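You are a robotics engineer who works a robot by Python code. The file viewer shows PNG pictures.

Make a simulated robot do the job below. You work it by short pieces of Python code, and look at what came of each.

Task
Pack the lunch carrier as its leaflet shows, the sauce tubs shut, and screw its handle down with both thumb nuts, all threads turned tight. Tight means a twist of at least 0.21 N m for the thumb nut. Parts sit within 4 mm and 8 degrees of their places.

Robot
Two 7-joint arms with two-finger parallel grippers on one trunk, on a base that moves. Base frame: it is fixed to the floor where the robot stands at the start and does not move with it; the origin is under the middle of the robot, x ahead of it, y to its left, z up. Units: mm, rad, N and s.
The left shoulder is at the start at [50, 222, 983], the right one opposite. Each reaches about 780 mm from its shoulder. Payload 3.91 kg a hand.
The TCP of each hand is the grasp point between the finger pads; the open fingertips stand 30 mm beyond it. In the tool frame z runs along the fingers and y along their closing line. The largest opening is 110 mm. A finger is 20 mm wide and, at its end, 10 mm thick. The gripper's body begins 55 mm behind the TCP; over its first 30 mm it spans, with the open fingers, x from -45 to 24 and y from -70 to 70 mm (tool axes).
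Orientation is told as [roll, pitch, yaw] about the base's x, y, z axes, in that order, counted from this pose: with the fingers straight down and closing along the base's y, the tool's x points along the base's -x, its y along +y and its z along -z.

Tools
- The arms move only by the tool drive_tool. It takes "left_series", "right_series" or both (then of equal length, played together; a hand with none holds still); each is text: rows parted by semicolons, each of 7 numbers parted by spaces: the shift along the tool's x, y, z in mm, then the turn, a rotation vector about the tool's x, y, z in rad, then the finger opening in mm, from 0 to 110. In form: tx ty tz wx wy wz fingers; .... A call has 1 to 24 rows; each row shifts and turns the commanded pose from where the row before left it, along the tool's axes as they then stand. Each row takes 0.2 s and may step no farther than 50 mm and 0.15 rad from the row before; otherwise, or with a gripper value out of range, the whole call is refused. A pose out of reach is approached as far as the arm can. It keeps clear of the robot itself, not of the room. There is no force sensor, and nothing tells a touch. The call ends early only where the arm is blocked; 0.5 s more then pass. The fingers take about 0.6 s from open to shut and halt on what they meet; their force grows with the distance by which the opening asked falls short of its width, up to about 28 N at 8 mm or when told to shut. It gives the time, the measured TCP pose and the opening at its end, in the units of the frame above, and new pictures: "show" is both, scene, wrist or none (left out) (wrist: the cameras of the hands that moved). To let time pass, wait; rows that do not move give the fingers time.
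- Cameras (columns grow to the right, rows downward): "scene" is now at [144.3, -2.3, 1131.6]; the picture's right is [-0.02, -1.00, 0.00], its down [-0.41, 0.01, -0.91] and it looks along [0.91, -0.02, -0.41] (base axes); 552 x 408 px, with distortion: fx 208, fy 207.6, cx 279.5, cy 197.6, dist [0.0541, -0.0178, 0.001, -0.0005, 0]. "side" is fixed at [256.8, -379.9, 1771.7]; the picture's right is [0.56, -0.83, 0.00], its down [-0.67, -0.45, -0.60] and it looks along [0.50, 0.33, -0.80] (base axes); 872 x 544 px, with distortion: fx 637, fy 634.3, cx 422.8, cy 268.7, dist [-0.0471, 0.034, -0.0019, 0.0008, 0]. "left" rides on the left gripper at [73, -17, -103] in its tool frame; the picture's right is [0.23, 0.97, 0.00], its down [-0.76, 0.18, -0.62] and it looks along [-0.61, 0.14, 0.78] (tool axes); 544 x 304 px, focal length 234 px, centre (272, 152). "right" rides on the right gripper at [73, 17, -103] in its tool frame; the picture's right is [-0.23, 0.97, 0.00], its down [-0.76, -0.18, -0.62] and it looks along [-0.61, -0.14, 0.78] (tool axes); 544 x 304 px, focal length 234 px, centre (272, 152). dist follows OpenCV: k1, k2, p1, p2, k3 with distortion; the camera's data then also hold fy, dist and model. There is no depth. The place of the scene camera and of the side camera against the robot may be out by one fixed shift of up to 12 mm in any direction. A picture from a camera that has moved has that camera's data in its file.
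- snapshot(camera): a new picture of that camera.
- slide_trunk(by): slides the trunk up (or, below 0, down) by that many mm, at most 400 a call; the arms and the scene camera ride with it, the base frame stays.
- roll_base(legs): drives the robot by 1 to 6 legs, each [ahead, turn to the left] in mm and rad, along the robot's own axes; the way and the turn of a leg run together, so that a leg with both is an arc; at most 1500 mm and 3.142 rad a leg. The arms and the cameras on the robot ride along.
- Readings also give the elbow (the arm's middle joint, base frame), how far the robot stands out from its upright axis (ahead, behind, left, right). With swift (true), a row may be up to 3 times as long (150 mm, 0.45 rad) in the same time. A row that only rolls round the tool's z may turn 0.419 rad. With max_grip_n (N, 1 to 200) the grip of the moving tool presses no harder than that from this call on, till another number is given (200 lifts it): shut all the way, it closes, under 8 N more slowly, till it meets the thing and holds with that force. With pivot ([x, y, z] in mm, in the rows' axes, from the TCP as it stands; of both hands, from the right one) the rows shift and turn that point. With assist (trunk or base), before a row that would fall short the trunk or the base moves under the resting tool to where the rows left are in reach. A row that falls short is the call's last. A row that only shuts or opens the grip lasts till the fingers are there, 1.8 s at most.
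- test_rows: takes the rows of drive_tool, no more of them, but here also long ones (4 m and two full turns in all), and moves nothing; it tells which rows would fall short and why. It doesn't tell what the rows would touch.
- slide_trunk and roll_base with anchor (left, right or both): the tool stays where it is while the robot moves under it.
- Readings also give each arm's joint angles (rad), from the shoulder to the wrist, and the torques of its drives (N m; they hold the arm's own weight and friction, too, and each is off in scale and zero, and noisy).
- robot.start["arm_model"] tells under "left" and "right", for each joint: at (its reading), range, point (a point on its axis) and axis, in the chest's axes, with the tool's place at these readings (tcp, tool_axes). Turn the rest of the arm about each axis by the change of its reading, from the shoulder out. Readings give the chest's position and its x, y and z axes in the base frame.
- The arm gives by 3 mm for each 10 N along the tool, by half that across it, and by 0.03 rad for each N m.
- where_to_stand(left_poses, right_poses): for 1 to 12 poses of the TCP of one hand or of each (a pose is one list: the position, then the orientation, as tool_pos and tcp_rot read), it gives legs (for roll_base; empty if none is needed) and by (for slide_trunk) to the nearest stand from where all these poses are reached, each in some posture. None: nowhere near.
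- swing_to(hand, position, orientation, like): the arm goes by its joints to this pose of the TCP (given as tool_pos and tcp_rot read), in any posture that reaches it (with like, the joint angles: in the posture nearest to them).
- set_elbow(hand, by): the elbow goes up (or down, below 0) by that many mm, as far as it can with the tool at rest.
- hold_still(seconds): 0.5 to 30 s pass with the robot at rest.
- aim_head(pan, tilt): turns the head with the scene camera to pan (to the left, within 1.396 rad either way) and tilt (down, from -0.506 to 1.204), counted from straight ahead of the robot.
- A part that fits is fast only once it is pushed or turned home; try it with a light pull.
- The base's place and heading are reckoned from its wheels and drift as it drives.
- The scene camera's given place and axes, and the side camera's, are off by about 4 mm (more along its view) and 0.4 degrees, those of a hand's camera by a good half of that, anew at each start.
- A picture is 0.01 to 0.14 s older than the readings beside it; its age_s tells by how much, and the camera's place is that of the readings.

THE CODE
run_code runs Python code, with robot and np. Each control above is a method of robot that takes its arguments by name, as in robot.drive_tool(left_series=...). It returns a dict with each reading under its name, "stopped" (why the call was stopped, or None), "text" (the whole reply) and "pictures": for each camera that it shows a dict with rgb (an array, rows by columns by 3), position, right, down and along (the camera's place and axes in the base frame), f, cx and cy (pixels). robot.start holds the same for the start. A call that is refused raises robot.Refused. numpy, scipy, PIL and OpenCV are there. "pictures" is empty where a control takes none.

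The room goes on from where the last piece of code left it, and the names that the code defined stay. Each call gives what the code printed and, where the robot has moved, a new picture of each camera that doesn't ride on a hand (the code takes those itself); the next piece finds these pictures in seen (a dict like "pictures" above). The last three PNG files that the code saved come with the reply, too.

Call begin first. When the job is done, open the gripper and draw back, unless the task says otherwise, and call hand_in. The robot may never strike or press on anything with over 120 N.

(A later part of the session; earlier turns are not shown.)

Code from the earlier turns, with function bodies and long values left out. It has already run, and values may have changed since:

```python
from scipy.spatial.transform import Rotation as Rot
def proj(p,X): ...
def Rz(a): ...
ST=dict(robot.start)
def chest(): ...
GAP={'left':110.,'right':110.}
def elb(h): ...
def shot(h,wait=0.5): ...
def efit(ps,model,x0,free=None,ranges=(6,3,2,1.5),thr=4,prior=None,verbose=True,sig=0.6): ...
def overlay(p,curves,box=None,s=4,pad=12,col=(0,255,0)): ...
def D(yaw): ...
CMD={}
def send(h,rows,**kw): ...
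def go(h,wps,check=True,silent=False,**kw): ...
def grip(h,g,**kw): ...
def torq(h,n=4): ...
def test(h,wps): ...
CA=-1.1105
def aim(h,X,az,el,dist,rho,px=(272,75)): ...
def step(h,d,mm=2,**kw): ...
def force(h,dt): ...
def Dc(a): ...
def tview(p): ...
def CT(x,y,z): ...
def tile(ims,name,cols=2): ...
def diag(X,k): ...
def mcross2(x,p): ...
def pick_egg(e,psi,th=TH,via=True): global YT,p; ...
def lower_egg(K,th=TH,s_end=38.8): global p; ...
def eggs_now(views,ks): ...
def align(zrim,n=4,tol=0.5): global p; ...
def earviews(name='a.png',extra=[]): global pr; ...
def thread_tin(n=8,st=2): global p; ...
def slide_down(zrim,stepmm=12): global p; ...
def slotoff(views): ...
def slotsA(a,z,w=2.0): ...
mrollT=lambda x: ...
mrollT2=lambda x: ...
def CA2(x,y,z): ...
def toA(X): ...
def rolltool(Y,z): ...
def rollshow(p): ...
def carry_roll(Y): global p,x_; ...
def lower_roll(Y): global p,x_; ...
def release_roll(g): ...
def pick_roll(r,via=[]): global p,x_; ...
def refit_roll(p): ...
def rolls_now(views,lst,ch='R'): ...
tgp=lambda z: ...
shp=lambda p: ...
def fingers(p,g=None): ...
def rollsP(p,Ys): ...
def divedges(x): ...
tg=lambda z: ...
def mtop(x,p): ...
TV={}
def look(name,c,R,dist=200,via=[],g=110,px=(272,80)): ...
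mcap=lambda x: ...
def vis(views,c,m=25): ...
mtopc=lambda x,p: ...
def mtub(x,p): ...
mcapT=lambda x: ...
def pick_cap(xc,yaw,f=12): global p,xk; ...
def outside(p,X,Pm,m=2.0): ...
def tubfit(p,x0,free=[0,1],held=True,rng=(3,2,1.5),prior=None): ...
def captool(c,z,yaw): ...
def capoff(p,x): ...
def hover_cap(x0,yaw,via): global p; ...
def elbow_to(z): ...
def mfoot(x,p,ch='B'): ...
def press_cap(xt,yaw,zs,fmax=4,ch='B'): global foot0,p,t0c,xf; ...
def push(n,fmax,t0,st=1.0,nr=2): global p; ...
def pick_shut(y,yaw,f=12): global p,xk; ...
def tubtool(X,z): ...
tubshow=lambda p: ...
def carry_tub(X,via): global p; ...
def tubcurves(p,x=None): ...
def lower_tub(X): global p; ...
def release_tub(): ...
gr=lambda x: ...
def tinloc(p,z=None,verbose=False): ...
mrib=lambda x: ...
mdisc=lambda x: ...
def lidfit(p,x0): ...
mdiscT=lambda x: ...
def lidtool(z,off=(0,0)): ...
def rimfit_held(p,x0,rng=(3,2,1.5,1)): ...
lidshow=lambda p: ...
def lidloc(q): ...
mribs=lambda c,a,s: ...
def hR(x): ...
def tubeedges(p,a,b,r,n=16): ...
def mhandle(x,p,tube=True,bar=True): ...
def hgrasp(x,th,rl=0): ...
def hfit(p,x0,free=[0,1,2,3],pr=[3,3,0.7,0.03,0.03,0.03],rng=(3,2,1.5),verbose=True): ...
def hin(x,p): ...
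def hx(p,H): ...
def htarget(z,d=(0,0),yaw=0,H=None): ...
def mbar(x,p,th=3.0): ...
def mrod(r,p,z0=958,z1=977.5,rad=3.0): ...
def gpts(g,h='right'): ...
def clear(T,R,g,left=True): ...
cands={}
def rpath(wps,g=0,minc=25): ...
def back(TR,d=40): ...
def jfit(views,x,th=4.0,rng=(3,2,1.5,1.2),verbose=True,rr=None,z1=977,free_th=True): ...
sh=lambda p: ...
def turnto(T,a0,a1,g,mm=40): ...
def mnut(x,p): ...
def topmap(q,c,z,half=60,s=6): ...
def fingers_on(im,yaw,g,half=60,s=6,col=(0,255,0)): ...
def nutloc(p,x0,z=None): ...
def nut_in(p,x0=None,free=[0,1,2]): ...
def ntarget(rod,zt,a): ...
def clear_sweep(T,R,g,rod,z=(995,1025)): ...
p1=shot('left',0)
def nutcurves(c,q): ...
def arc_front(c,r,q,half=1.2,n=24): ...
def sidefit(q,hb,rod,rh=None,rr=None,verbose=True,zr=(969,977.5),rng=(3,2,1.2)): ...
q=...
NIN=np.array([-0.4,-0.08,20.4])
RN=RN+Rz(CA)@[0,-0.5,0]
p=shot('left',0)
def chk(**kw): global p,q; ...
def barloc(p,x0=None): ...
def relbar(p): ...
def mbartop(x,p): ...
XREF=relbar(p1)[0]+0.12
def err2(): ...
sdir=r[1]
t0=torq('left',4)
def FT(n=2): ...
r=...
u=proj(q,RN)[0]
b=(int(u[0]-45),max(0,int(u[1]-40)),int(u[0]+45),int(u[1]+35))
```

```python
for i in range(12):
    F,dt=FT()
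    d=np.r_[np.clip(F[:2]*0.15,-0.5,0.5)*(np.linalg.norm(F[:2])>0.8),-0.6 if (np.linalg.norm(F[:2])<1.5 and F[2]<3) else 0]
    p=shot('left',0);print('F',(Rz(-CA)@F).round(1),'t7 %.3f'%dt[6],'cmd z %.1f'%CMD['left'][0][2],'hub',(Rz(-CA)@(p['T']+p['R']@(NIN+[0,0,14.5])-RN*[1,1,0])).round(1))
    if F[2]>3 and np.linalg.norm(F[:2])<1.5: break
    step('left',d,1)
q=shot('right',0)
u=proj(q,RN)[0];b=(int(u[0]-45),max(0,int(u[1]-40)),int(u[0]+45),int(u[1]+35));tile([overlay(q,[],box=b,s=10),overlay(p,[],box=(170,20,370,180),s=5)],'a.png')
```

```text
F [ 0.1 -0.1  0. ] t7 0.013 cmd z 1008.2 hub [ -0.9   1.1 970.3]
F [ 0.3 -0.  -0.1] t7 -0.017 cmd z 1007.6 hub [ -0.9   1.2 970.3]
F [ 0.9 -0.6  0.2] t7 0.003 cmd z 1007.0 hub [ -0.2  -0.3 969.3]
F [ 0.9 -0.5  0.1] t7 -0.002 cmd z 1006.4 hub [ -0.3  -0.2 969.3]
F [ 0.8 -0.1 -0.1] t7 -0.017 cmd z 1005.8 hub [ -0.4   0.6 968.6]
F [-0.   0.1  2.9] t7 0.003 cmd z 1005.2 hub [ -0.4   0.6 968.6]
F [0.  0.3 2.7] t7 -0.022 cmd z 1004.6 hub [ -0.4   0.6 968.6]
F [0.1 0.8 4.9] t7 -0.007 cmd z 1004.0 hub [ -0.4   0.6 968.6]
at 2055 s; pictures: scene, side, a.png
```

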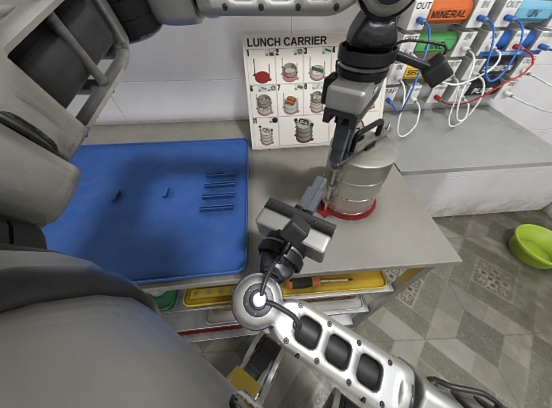

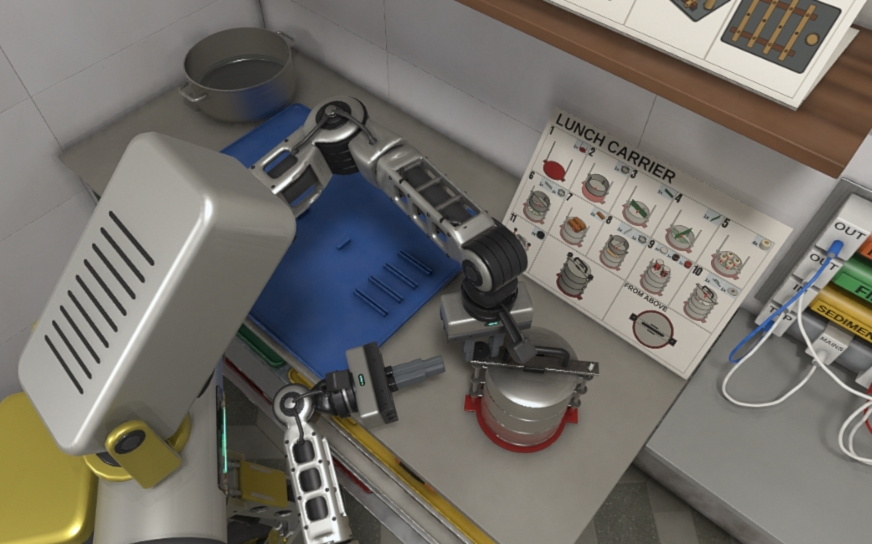

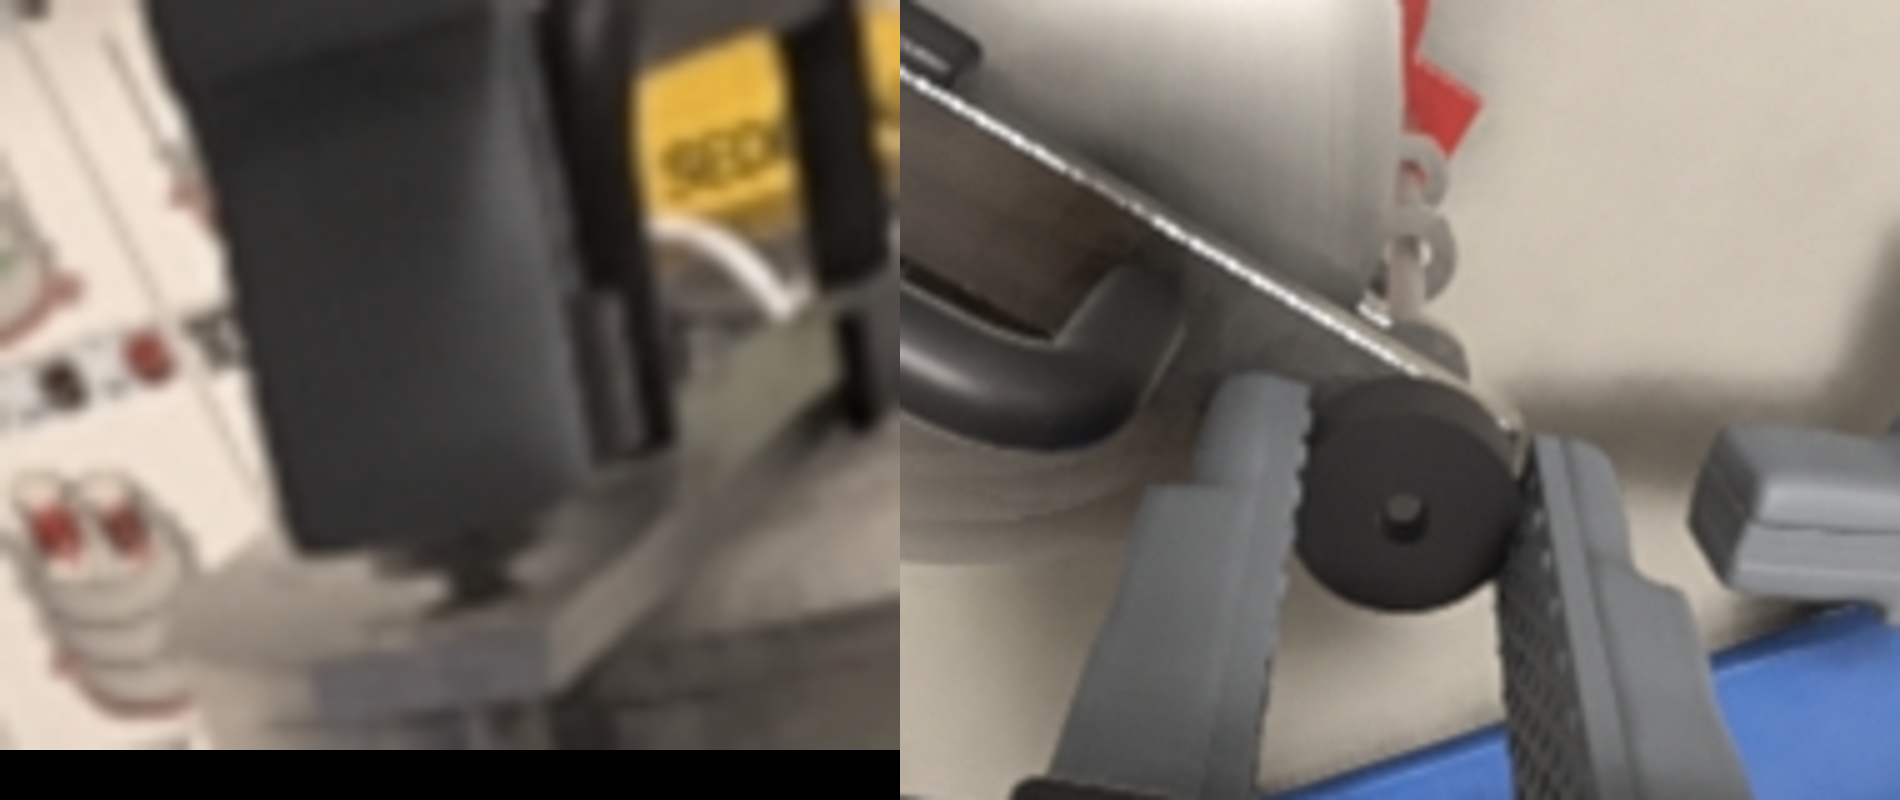

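```python
step('left',[0,0,0.4],1)
T,R=aim('right',CT(-78,0,975),CA-1.57,0.08,215,0,(272,50));cands['w']=(T,R);print(clear(T,R,0),clear_sweep(T,R,0,RN))
rpath([back(cands['n3'],25),back(cands['n1'],30),cands['w']],minc=24)
def roll(a,dz=0,g=None,st=0.2,**kw):
    """turn about the tool's axis by a (counter-clockwise from above +), sinking by dz"""
    n=max(1,int(np.ceil(abs(a)/st)));g=GAP['left'] if g is None else g
    R=CMD['left'][1];ax=R.T@[0,0,1.]
    r=send('left',[[*(ax*-dz/n),*(ax*a/n),g]]*n,**kw)
    if r['stopped']: raise RuntimeError(r['stopped'])
def ang(R=None):
    return ST['left_joint angles'][6]
def crop_n(q,rod,s=8): 
    u=proj(q,np.r_[rod[:2],972])[0];return overlay(q,[],box=(int(u[0]-45),max(0,int(u[1]-30)),int(u[0]+45),int(u[1]+30)),s=s)
ims=[crop_n(shot('right'),RN)];LOGN=[]
def state(n=2):
    global p
    t=torq('left',n);p=shot('left',0);dt=t-t0;F=force('left',dt);LOGN.append((p['q'].copy(),t,p['T'].copy(),p['gap'],CMD['left'][0].copy()))
    w=Rot.from_matrix(p['R']@CMD['left'][1].T).as_rotvec()
    print('q7 %.2f'%ang(),'F',(Rz(-CA)@F).round(1),'t7 %.3f'%dt[6],'lag %.3f'%w[2],'cmd z %.1f'%CMD['left'][0][2],'tcp',(Rz(-CA)@(p['T']-RN*[1,1,0])).round(1),'gap',p['gap']);return F,dt
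state()
for i in range(4):
    roll(-0.4,0.06);F,dt=state()
    if abs(dt[6])>0.15 or np.linalg.norm(F)>9: break
ims.append(crop_n(shot('right',0),RN));tile(ims,'a.png')
```

```text
(35, 65, 849) 43
clearance [ 28  41 849]
r xyz [ 575.4 -234.   938.9] err [2.2 2.8 0.2] [-1. -3. -4.] gap 0.0 q [ 0.84  0.74 -1.49  1.98 -1.95 -0.34 -0.27] elb [ 207. -411.  962.] 
q7 2.70 F [0.  0.5 4.8] t7 -0.017 lag 0.005 cmd z 1004.4 tcp [  -0.3    0.2 1003.4] gap 25.9
q7 2.30 F [0.1 0.5 3.2] t7 -0.033 lag 0.006 cmd z 1004.4 tcp [   0.3   -0.  1003.1] gap 25.9
q7 1.91 F [0.5 0.7 3. ] t7 -0.048 lag 0.006 cmd z 1004.3 tcp [   0.4    0.6 1003.4] gap 25.9
q7 1.50 F [0.5 0.7 3.3] t7 -0.012 lag -0.000 cmd z 1004.3 tcp [  -1.     0.3 1002.8] gap 25.9
q7 1.11 F [1.4 0.8 3. ] t7 -0.012 lag 0.003 cmd z 1004.2 tcp [  -0.8    0.4 1003. ] gap 25.9
at 2067 s; pictures: scene, side, a.png
```

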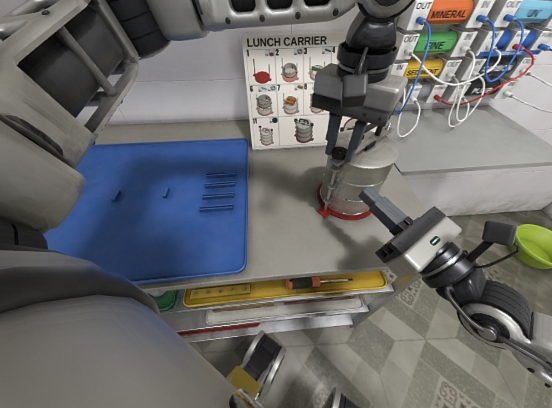

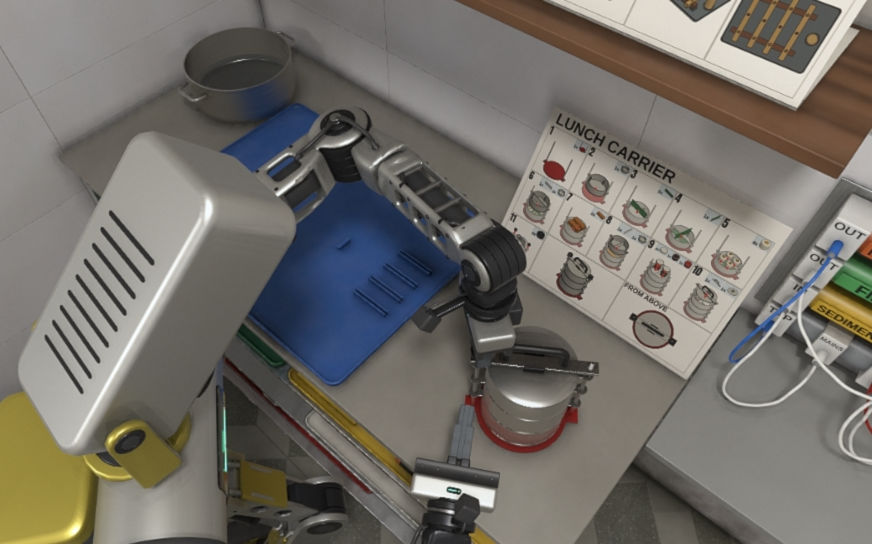

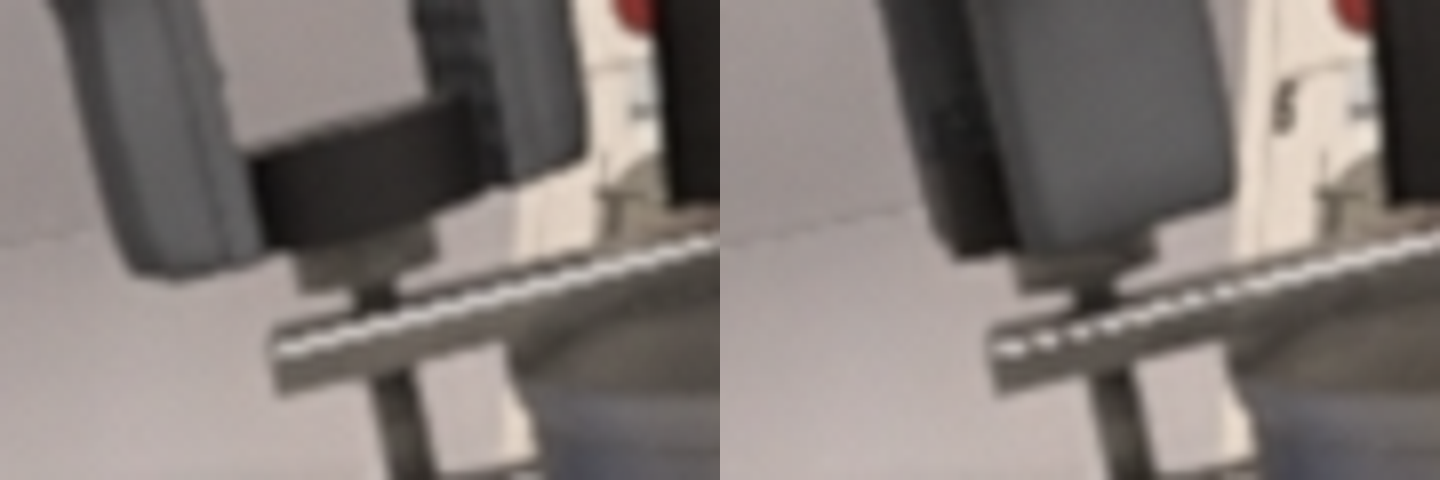

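```python
while ang()>-2.5:
    roll(-0.4,0.06);F,dt=state()
    if abs(dt[6])>0.15 or np.linalg.norm(F)>9: break
ims.append(crop_n(shot('right',0),RN));tile(ims,'a.png',3)
```

```text
q7 0.71 F [1.1 0.8 2.8] t7 -0.022 lag -0.000 cmd z 1004.1 tcp [  -0.5    0.1 1003.2] gap 25.8
q7 0.31 F [-0.8  2.3  3. ] t7 -0.057 lag 0.002 cmd z 1004.1 tcp [  -0.8    0.1 1003.7] gap 25.8
q7 -0.09 F [-0.1 -1.   2.5] t7 -0.022 lag -0.002 cmd z 1004.0 tcp [  -0.2    0.7 1003. ] gap 25.8
q7 -0.48 F [1.8 0.5 2.9] t7 -0.037 lag -0.001 cmd z 1004.0 tcp [  -0.6    0.8 1002.7] gap 25.8
q7 -0.89 F [1.6 0.4 2.8] t7 -0.037 lag -0.006 cmd z 1003.9 tcp [  -1.     0.2 1002.7] gap 25.8
q7 -1.28 F [2. 1. 3.] t7 -0.022 lag -0.001 cmd z 1003.8 tcp [  -0.7    1.  1002.7] gap 25.8
q7 -1.68 F [2.  0.6 2.6] t7 -0.017 lag -0.003 cmd z 1003.8 tcp [  -0.6    0.1 1002.4] gap 25.7
q7 -2.08 F [2.  0.9 2.8] t7 -0.052 lag -0.004 cmd z 1003.7 tcp [  -0.9    0.7 1002.4] gap 25.7
q7 -2.48 F [1.8 0.9 2.8] t7 -0.017 lag -0.002 cmd z 1003.7 tcp [  -0.5    0.5 1002.6] gap 25.7
q7 -2.87 F [ 2.   0.8 -0.8] t7 0.043 lag 0.003 cmd z 1003.6 tcp [  -1.3   -0.2 1002.8] gap 25.7
tile scaled 0.9259259259259259
at 2084 s; pictures: scene, side, a.png
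```

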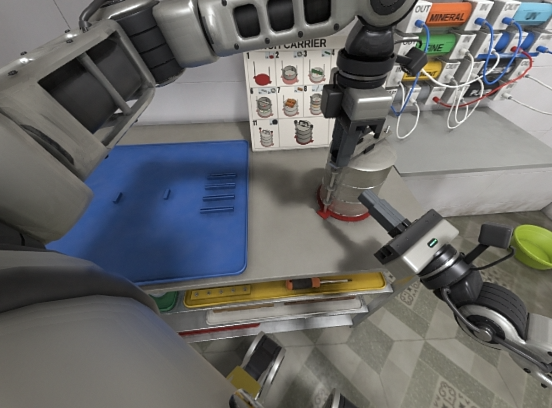

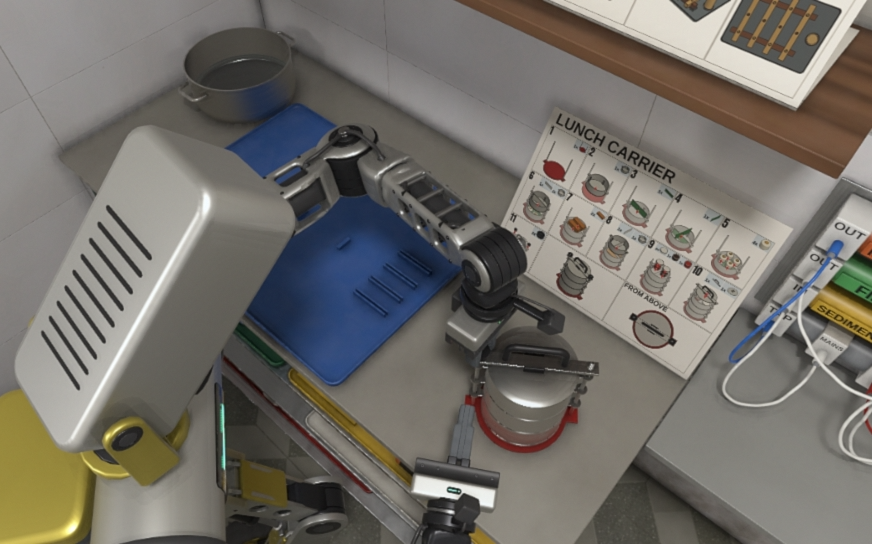

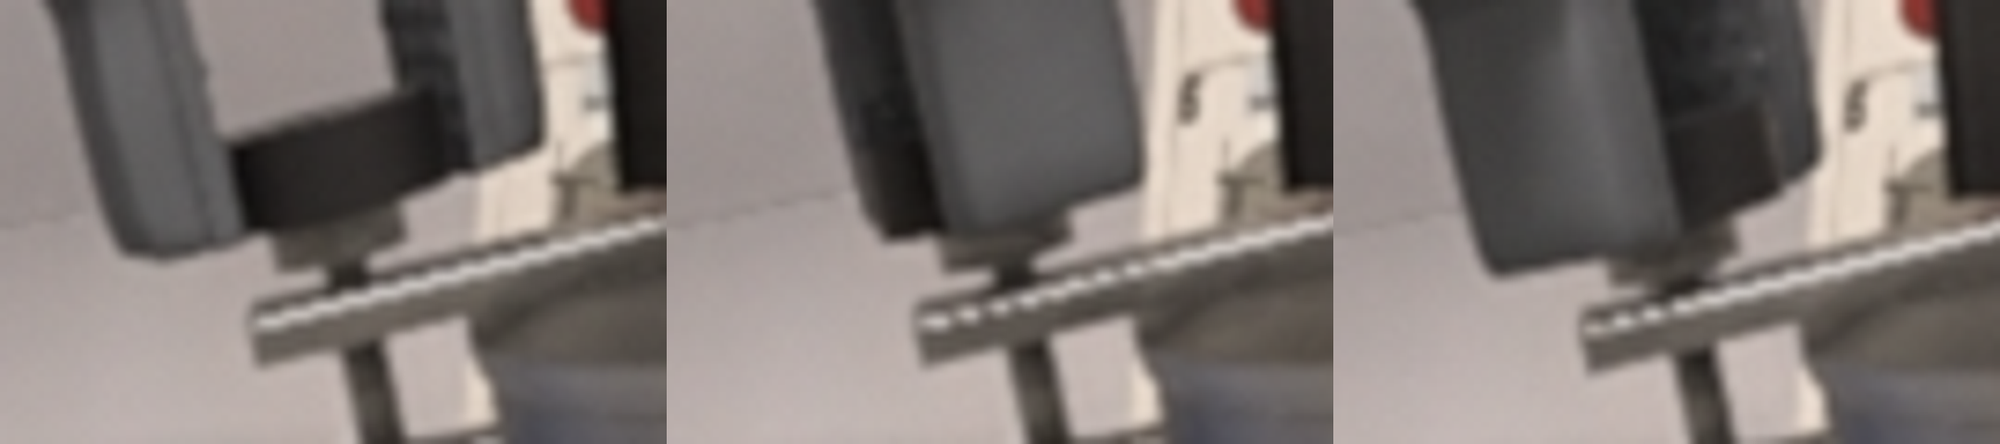

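```python
grip('left',33);i0=len(LOGN)
F,dt=state()
def nutoff(p,zt=20.4,verbose=False):
    x=efit([tview(p)],mnut,np.r_[0,0,zt,13.9,3.0],free=[0,1],ranges=(3,2,1.5),prior=[2,2,1,1,1],verbose=verbose);return x[:2]
print(nutoff(p))
while ang()<2.3:
    roll(0.6,0);F,dt=state();print('    nut in tool',nutoff(p).round(1))
    if abs(dt[6])>0.15 or np.linalg.norm(F)>6: break
BASE_N=LOGN[i0:]
qq=shot('right',0);ims.append(crop_n(qq,RN));tile([ims[0],ims[-1],overlay(p,[],box=(200,60,340,180),s=4)],'a.png',3)
```

```text
gap 32.6 
q7 -2.87 F [ 1.7  0.9 -0.7] t7 -0.012 lag 0.003 cmd z 1003.6 tcp [  -1.3   -0.2 1002.8] gap 32.6
[-0.18  0.16]
q7 -2.28 F [ 1.7  1.  -0.4] t7 -0.042 lag -0.001 cmd z 1003.6 tcp [  -1.1    0.9 1001.6] gap 32.6
    nut in tool [-0.7  0.1]
q7 -1.68 F [ 1.6  0.7 -0.8] t7 -0.012 lag 0.000 cmd z 1003.6 tcp [  -0.3   -0.1 1002. ] gap 32.6
    nut in tool [-0.6 -0.4]
q7 -1.08 F [ 1.3  0.5 -0.4] t7 -0.042 lag 0.001 cmd z 1003.6 tcp [  -0.9    0.4 1002.3] gap 32.6
    nut in tool [-0.5 -0.3]
q7 -0.48 F [ 1.5  0.5 -0.4] t7 -0.007 lag 0.001 cmd z 1003.6 tcp [  -0.4    0.3 1002.3] gap 32.6
    nut in tool [-0.1 -0.2]
q7 0.11 F [1.4 0.4 0. ] t7 -0.022 lag 0.002 cmd z 1003.6 tcp [   0.8   -0.2 1002.1] gap 32.6
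    nut in tool [-0.  -0.4]
q7 0.71 F [ 1.   0.2 -0.4] t7 -0.022 lag 0.002 cmd z 1003.6 tcp [   0.8    0.4 1001.5] gap 32.6
    nut in tool [0.5 0.1]
q7 1.32 F [ 1.   0.5 -0.1] t7 -0.002 lag 0.005 cmd z 1003.6 tcp [   0.5    0.4 1001.3] gap 32.6
    nut in tool [-0.3  0.4]
q7 1.91 F [0.7 0.2 0.1] t7 -0.028 lag 0.000 cmd z 1003.6 tcp [   0.6    0.2 1000.9] gap 32.6
    nut in tool [-0.2  0.3]
q7 2.50 F [0.6 0.2 0.2] t7 -0.042 lag 0.003 cmd z 1003.6 tcp [   0.     1.3 1002.3] gap 32.6
    nut in tool [0.1 0.6]
at 2104 s; pictures: scene, side, a.png
```

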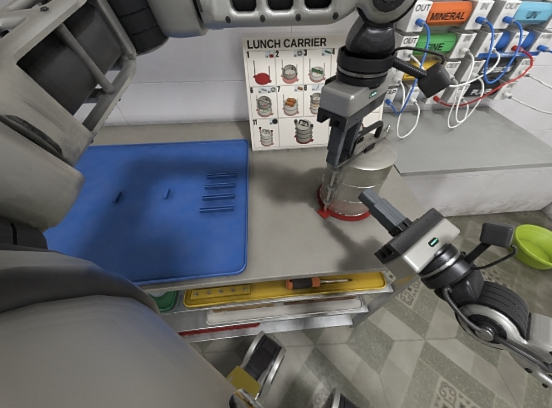

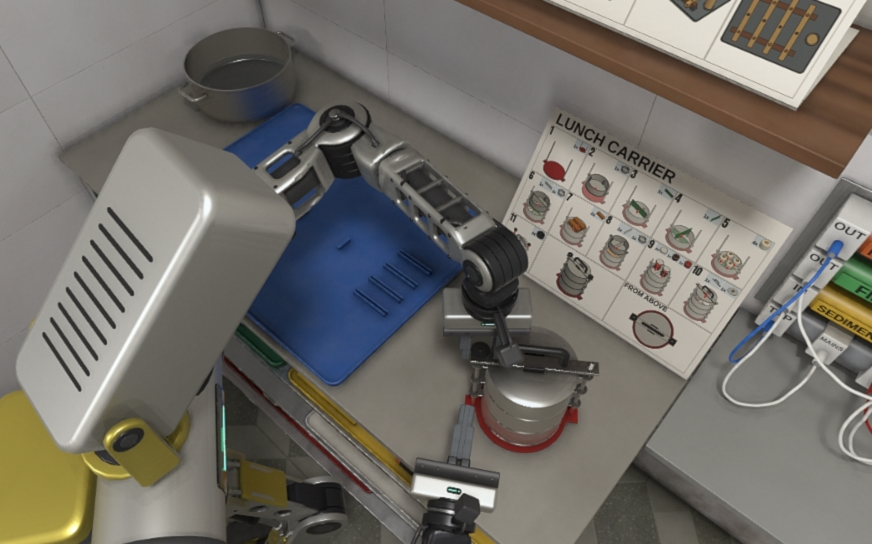

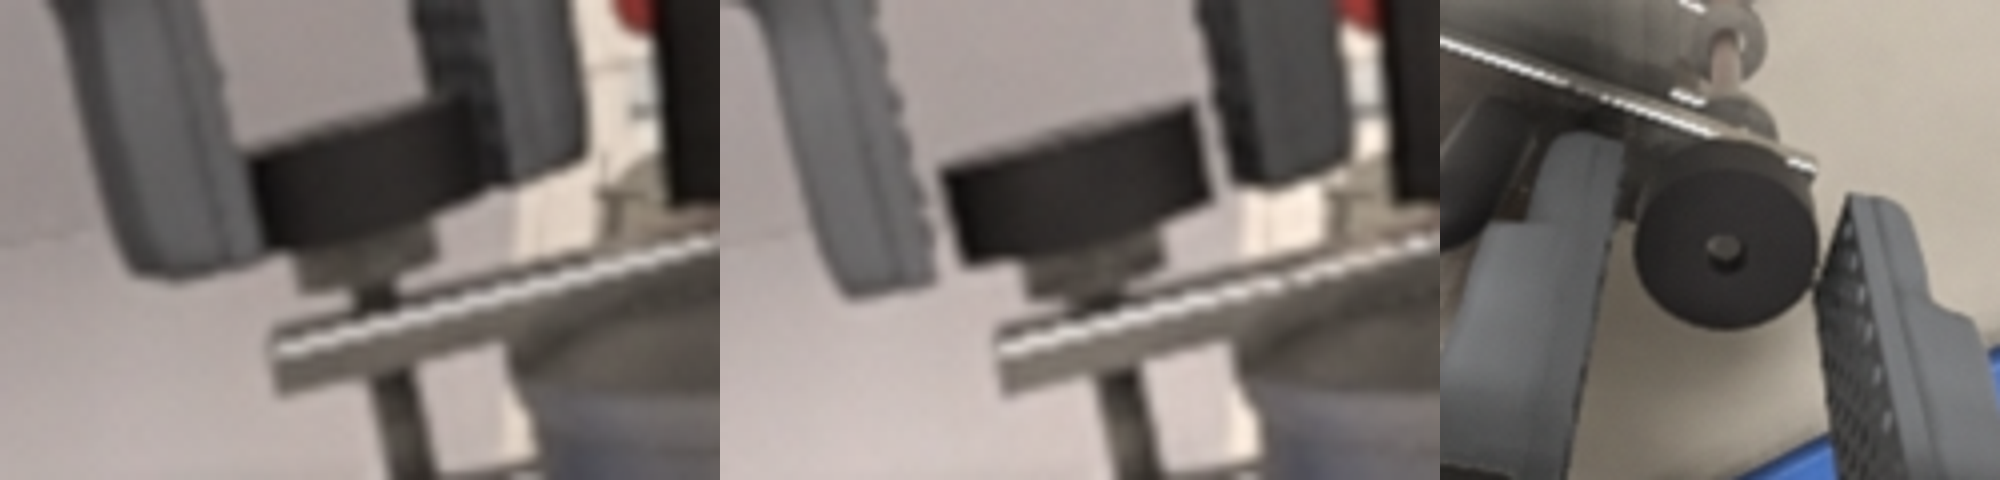

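```python
def mkbase(L):
    a=np.array([l[0][6] for l in L]);A=np.c_[np.ones_like(a),np.cos(a),np.sin(a)];C=np.linalg.lstsq(A,np.array([l[1] for l in L]),rcond=None)[0]
    C[1:,6]=0;C[0,6]=np.mean([l[1][6] for l in L]);return C
BC=mkbase(BASE_N[1:]);print(BC.round(3))
def state(n=2,quiet=False):
    global p
    t=torq('left',n);p=shot('left',0);a=ang();dt=t-np.r_[1,np.cos(a),np.sin(a)]@BC;F=force('left',dt);LOGN.append((p['q'].copy(),t,p['T'].copy(),p['gap'],CMD['left'][0].copy()))
    w=Rot.from_matrix(p['R']@CMD['left'][1].T).as_rotvec()
    if not quiet: print('q7 %.2f'%a,'F',(Rz(-CA)@F).round(1),'t7 %.3f'%dt[6],'lag %.3f'%w[2],'cmd z %.1f'%CMD['left'][0][2],'tcp',(Rz(-CA)@(p['T']-RCUR*[1,1,0])).round(1),'gap',p['gap'])
    return F,dt
RCUR=RN
def stroke(lim=0.07,da=0.5,pitch=1.0,end=-2.45):
    grip('left',0);F,dt=state()
    while ang()>end+0.05:
        d=min(da,ang()-end);roll(-d,d*pitch/2/np.pi);F,dt=state()
        if abs(dt[6])>lim:
            F,dt=state(6)
            if abs(dt[6])>lim: return False
        if np.linalg.norm(F)>7: return False
    return True
def turnback(to=2.5):
    grip('left',33)
    while ang()<to-0.05:
        roll(min(1.7,to-ang()),0,st=0.25);F,dt=state(1,quiet=True)
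        if np.linalg.norm(F)>5 or abs(dt[6])>0.15: raise RuntimeError('touch while turning back %s %s'%(F,dt))
    o=nutoff(p);print('back at %.2f, nut in tool'%ang(),o.round(1));return o
for k in range(2):
    ok=stroke()
    if not ok: break
    turnback();ims.append(crop_n(shot('right',0),RN))
if not ok: ims.append(crop_n(shot('right',0),RN))
tile(ims[3:],'a.png',3)
```

```text
[[13.38 -0.49  5.94 -0.67  0.03 -0.03  0.01]
 [ 0.07  0.01 -0.03  0.01  0.01 -0.02  0.  ]
 [-0.15  0.11  0.01 -0.24  0.02  0.    0.  ]]
gap 26.4 
q7 2.50 F [-2.2 -0.2 -0.2] t7 0.027 lag 0.002 cmd z 1003.6 tcp [  -0.4    1.3 1002.3] gap 26.4
q7 2.01 F [ 0.3 -0.2 -0.5] t7 0.047 lag 0.001 cmd z 1003.5 tcp [  -0.     1.1 1002.2] gap 26.4
q7 1.51 F [ 0.2 -0.3 -0.4] t7 0.067 lag -0.001 cmd z 1003.5 tcp [   0.6    0.7 1002.6] gap 26.4
q7 1.02 F [ 0.3 -0.3 -0.1] t7 0.077 lag 0.007 cmd z 1003.4 tcp [  -0.1    0.5 1002.1] gap 26.4
q7 1.02 F [ 0.2 -0.1 -0.1] t7 0.042 lag 0.008 cmd z 1003.4 tcp [  -0.1    0.5 1002.1] gap 26.4
q7 0.52 F [ 0.2  0.  -0.1] t7 0.067 lag 0.004 cmd z 1003.3 tcp [   0.4    0.1 1001.7] gap 26.4
q7 0.02 F [-0.1 -0.2 -0.5] t7 0.062 lag 0.001 cmd z 1003.2 tcp [  -0.3    0.5 1001.9] gap 26.4
q7 -0.48 F [-0.2 -0.1 -0.1] t7 0.052 lag 0.002 cmd z 1003.1 tcp [   0.1    0.4 1001.6] gap 26.4
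q7 -0.98 F [-2.1 -1.6  0.2] t7 0.007 lag -0.005 cmd z 1003.1 tcp [  -0.2   -0.1 1001.5] gap 26.3
q7 -1.48 F [-2.3  1.7 -0.3] t7 -0.018 lag 0.002 cmd z 1003.0 tcp [  -0.3    0.3 1001.8] gap 26.3
q7 -1.97 F [ 0.  -0.2 -3.4] t7 0.022 lag 0.001 cmd z 1002.9 tcp [  -0.7    0.6 1001.1] gap 26.3
q7 -2.45 F [-0.2 -0.2 -4.1] t7 0.062 lag -0.000 cmd z 1002.8 tcp [   0.2    0.7 1001.6] gap 26.3
gap 33.4 
back at 2.50, nut in tool [0.  0.2]
gap 25.2 
q7 2.50 F [ 0.6 -0.  -0.6] t7 0.057 lag 0.001 cmd z 1002.8 tcp [   0.7   -0.1 1003.2] gap 25.2
q7 2.01 F [ 1.1  0.5 -0.7] t7 0.077 lag 0.003 cmd z 1002.7 tcp [   0.4    0.2 1002.6] gap 25.1
q7 2.01 F [ 0.6 -0.  -0.5] t7 0.042 lag 0.004 cmd z 1002.7 tcp [   0.4    0.1 1002.6] gap 25.1
q7 1.50 F [ 0.5  0.7 -0.4] t7 0.067 lag 0.001 cmd z 1002.7 tcp [  -0.7    0.7 1002.8] gap 25.1
q7 1.01 F [ 1.1  0.1 -0.5] t7 0.062 lag 0.003 cmd z 1002.6 tcp [  -1.3    0.9 1002.2] gap 25.1
q7 0.50 F [ 0.4  0.5 -0.5] t7 0.042 lag 0.000 cmd z 1002.5 tcp [  -0.7    1.1 1002.7] gap 25.1
q7 0.00 F [ 0.6  0.3 -0.3] t7 0.082 lag 0.001 cmd z 1002.4 tcp [  -0.2    1.3 1002.4] gap 25.1
q7 0.00 F [ 0.7  0.3 -0.4] t7 0.051 lag 0.001 cmd z 1002.4 tcp [  -0.2    1.3 1002.4] gap 25.1
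q7 -0.50 F [ 0.8  0.2 -0.3] t7 0.072 lag 0.001 cmd z 1002.3 tcp [  -0.4    1.2 1002.8] gap 25.1
q7 -0.50 F [ 0.7  0.1 -0.4] t7 0.049 lag 0.001 cmd z 1002.3 tcp [  -0.4    1.2 1002.8] gap 25.1
q7 -0.99 F [ 1.   1.  -0.1] t7 0.072 lag 0.001 cmd z 1002.3 tcp [  -0.4    0.8 1001.6] gap 25.1
q7 -0.99 F [ 1.1  0.4 -0.1] t7 0.012 lag 0.003 cmd z 1002.3 tcp [  -0.4    0.9 1001.6] gap 25.1
q7 -1.49 F [ 0.6  0.3 -0.4] t7 0.057 lag 0.006 cmd z 1002.2 tcp [  -0.8    1.2 1002. ] gap 25.1
q7 -1.99 F [ 1.   0.  -0.3] t7 0.077 lag 0.006 cmd z 1002.1 tcp [  -1.     0.6 1002.2] gap 25.1
q7 -1.99 F [ 1.   0.1 -0.3] t7 0.049 lag 0.006 cmd z 1002.1 tcp [  -1.     0.6 1002.2] gap 25.1
q7 -2.46 F [ 0.8  0.  -0.5] t7 0.012 lag 0.000 cmd z 1002.0 tcp [  -0.6    1.2 1001.4] gap 25.1
gap 33.2 
back at 2.50, nut in tool [0.7 0. ]
tile scaled 0.9259259259259259
at 2181 s; pictures: scene, side, a.png
```

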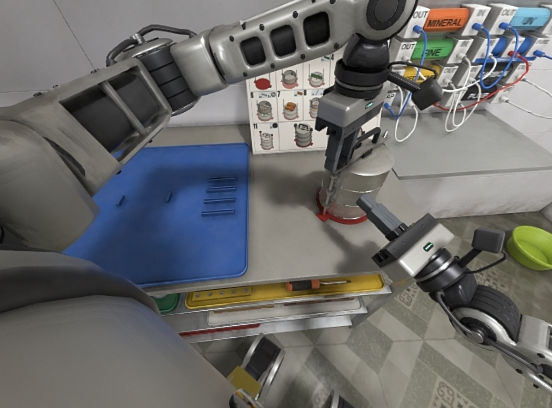

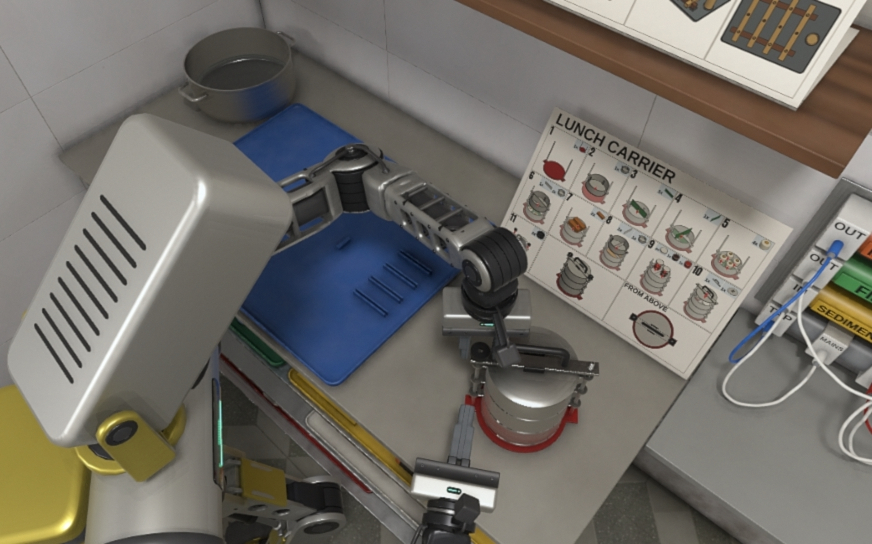

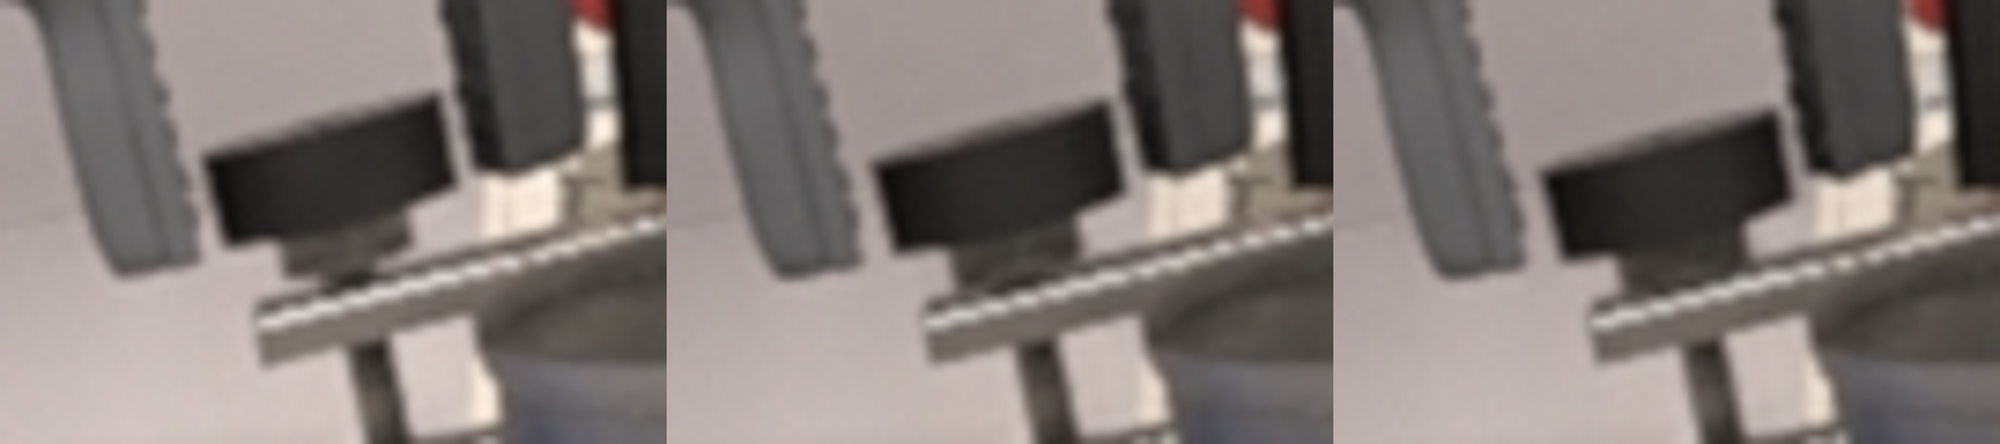

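```python
step('left',[0,0,25],5);step('left',[0,0,45],15)
roll(-1.7,0,st=0.3)
print(chest()[0],ST['left_joint angles'],elb('left'))
N1=np.array([662.7,554,819.])
go('left',[(np.array([720,-60,1060.]),Dc(0),40),(np.array([780,200,1000.]),D(-0.8),40),(np.array([800,380,940.]),D(-0.6),40)])
print(chest()[0])
for yaw in(-1.2,-0.6,0,0.6):
    print(yaw,test('left',[(np.array([740,500,930.]),D(yaw),40),(np.r_[N1[:2],890],D(yaw),40),(np.r_[N1[:2],839],D(yaw),40)])[:300])
q=TV['caps'];q2=TV['c2']
tile([topmap(q,N1,810,100,4),topmap(q2,N1,810,100,4)],'a.png',2)
```

```text
[ 269.1   16.5 1125.4] [1.843, 0.571, -1.482, 1.66, 1.826, -1.784, 0.768] [ 725.93  171.46 1195.1 ]
l xyz [796.7 381.9 942.1] err [-3.3  1.9  2.1] [ 0. -1.  3.] gap 40.3 q [ 1.56  2.22 -1.51  1.71  1.58 -1.62 -0.34] elb [ 450.  501. 1116.] 
[ 269.    17.1 1113.9]
-1.2 every row is in reach
-0.6 every row is in reach
0 every row is in reach
0.6 every row is in reach
at 2189 s; pictures: scene, side, a.png
```

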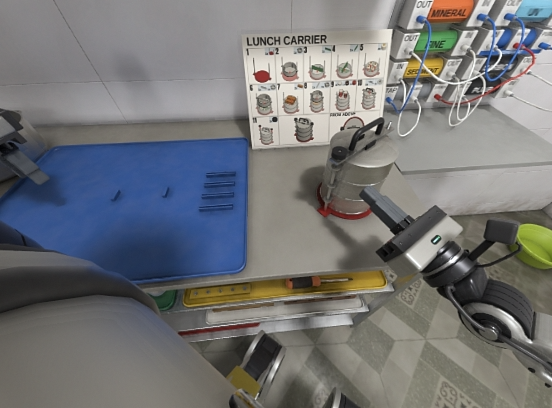

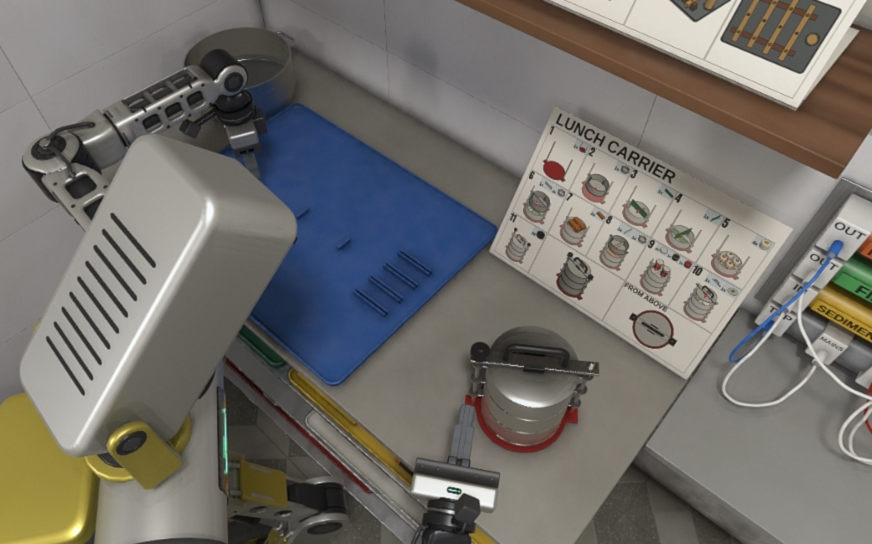

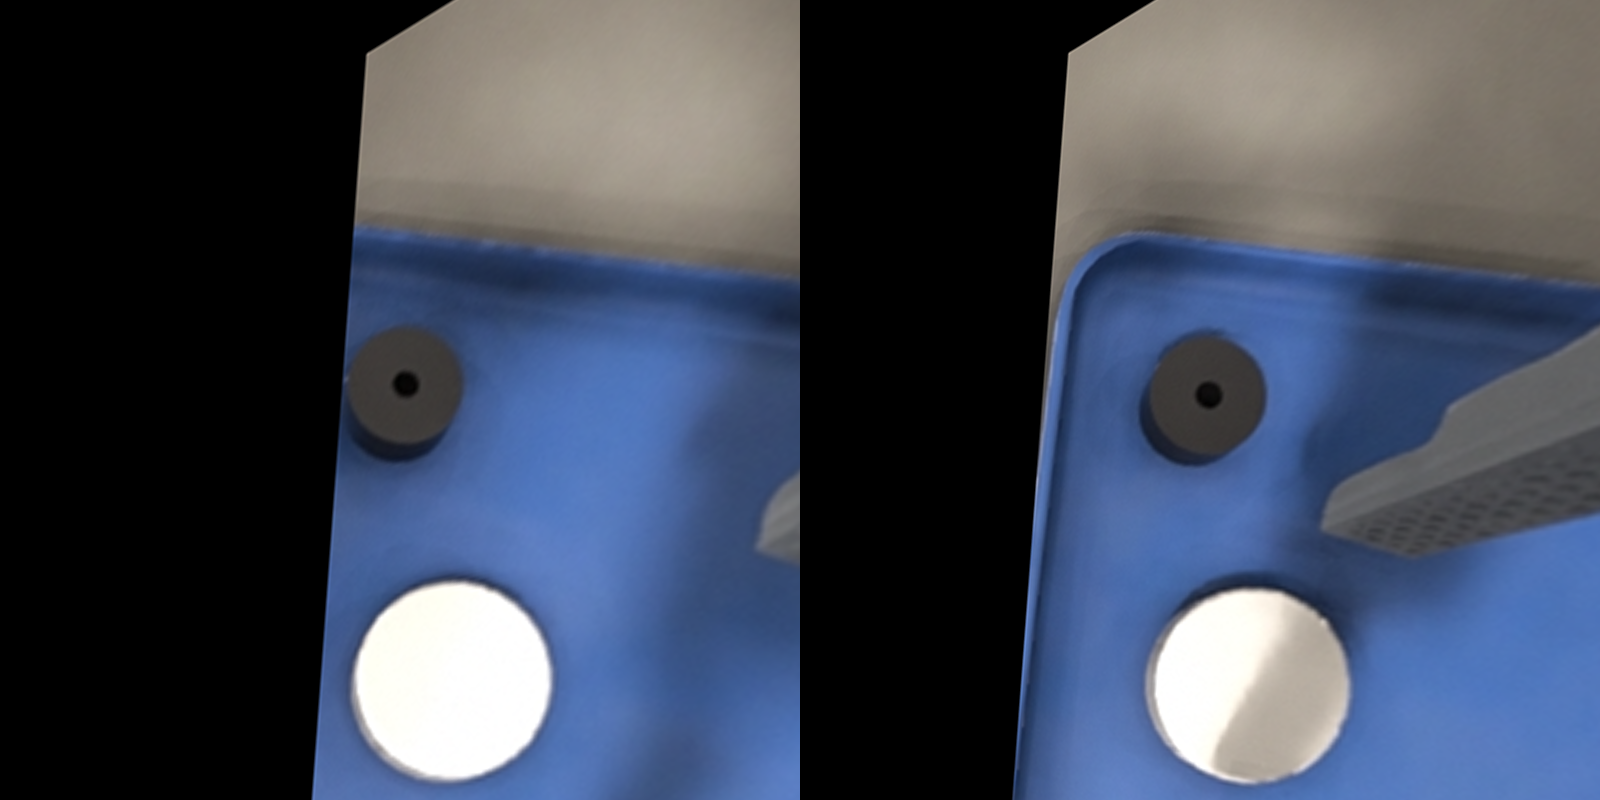

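```python
go('left',[(np.array([740,480,930.]),D(-0.6),40,25)])
go('left',[(np.r_[N1[:2],890],D(0.4),40,20)]);NV=[shot('left')]
go('left',[(np.r_[N1[:2],880],D(-0.9),40,20)]);NV.append(shot('left'))
xn1=efit(NV,mnut,np.r_[N1,13.85,3.0],ranges=(6,3,2,1.5),prior=[4,4,3,0.1,0.1])
tile([overlay(q,mnut(xn1,q),box=(130,0,410,200),s=3.5) for q in NV]+[fingers_on(topmap(NV[1],xn1,809),-0.9,34)],'a.png',2)
```

```text
l xyz [737.2 480.6 931.7] err [-2.8  0.6  1.7] [ 0. -1.  1.] gap 40.3 q [ 1.57  2.43 -1.55  1.59  1.57 -1.59 -0.67] elb [ 386.  498. 1112.] 
l xyz [658.6 555.  891.8] err [-4.1  1.   1.8] [ 2. -1.  6.] gap 40.3 q [ 1.27  2.56 -1.82  1.48  1.88 -1.19  0.  ] elb [ 355.  483. 1186.] 
l xyz [659.5 555.2 882.8] err [-3.2  1.2  2.8] [ 4. -5.  2.] gap 40.3 q [ 1.32  2.56 -1.83  1.48  1.83 -1.2  -1.29] elb [ 354.  484. 1172.] 
fit [660.728, 552.647, 817.149, 15.327, 3.001] n 124 med|r| 0.56 inl 0.55
at 2196 s; pictures: scene, side, a.png
```

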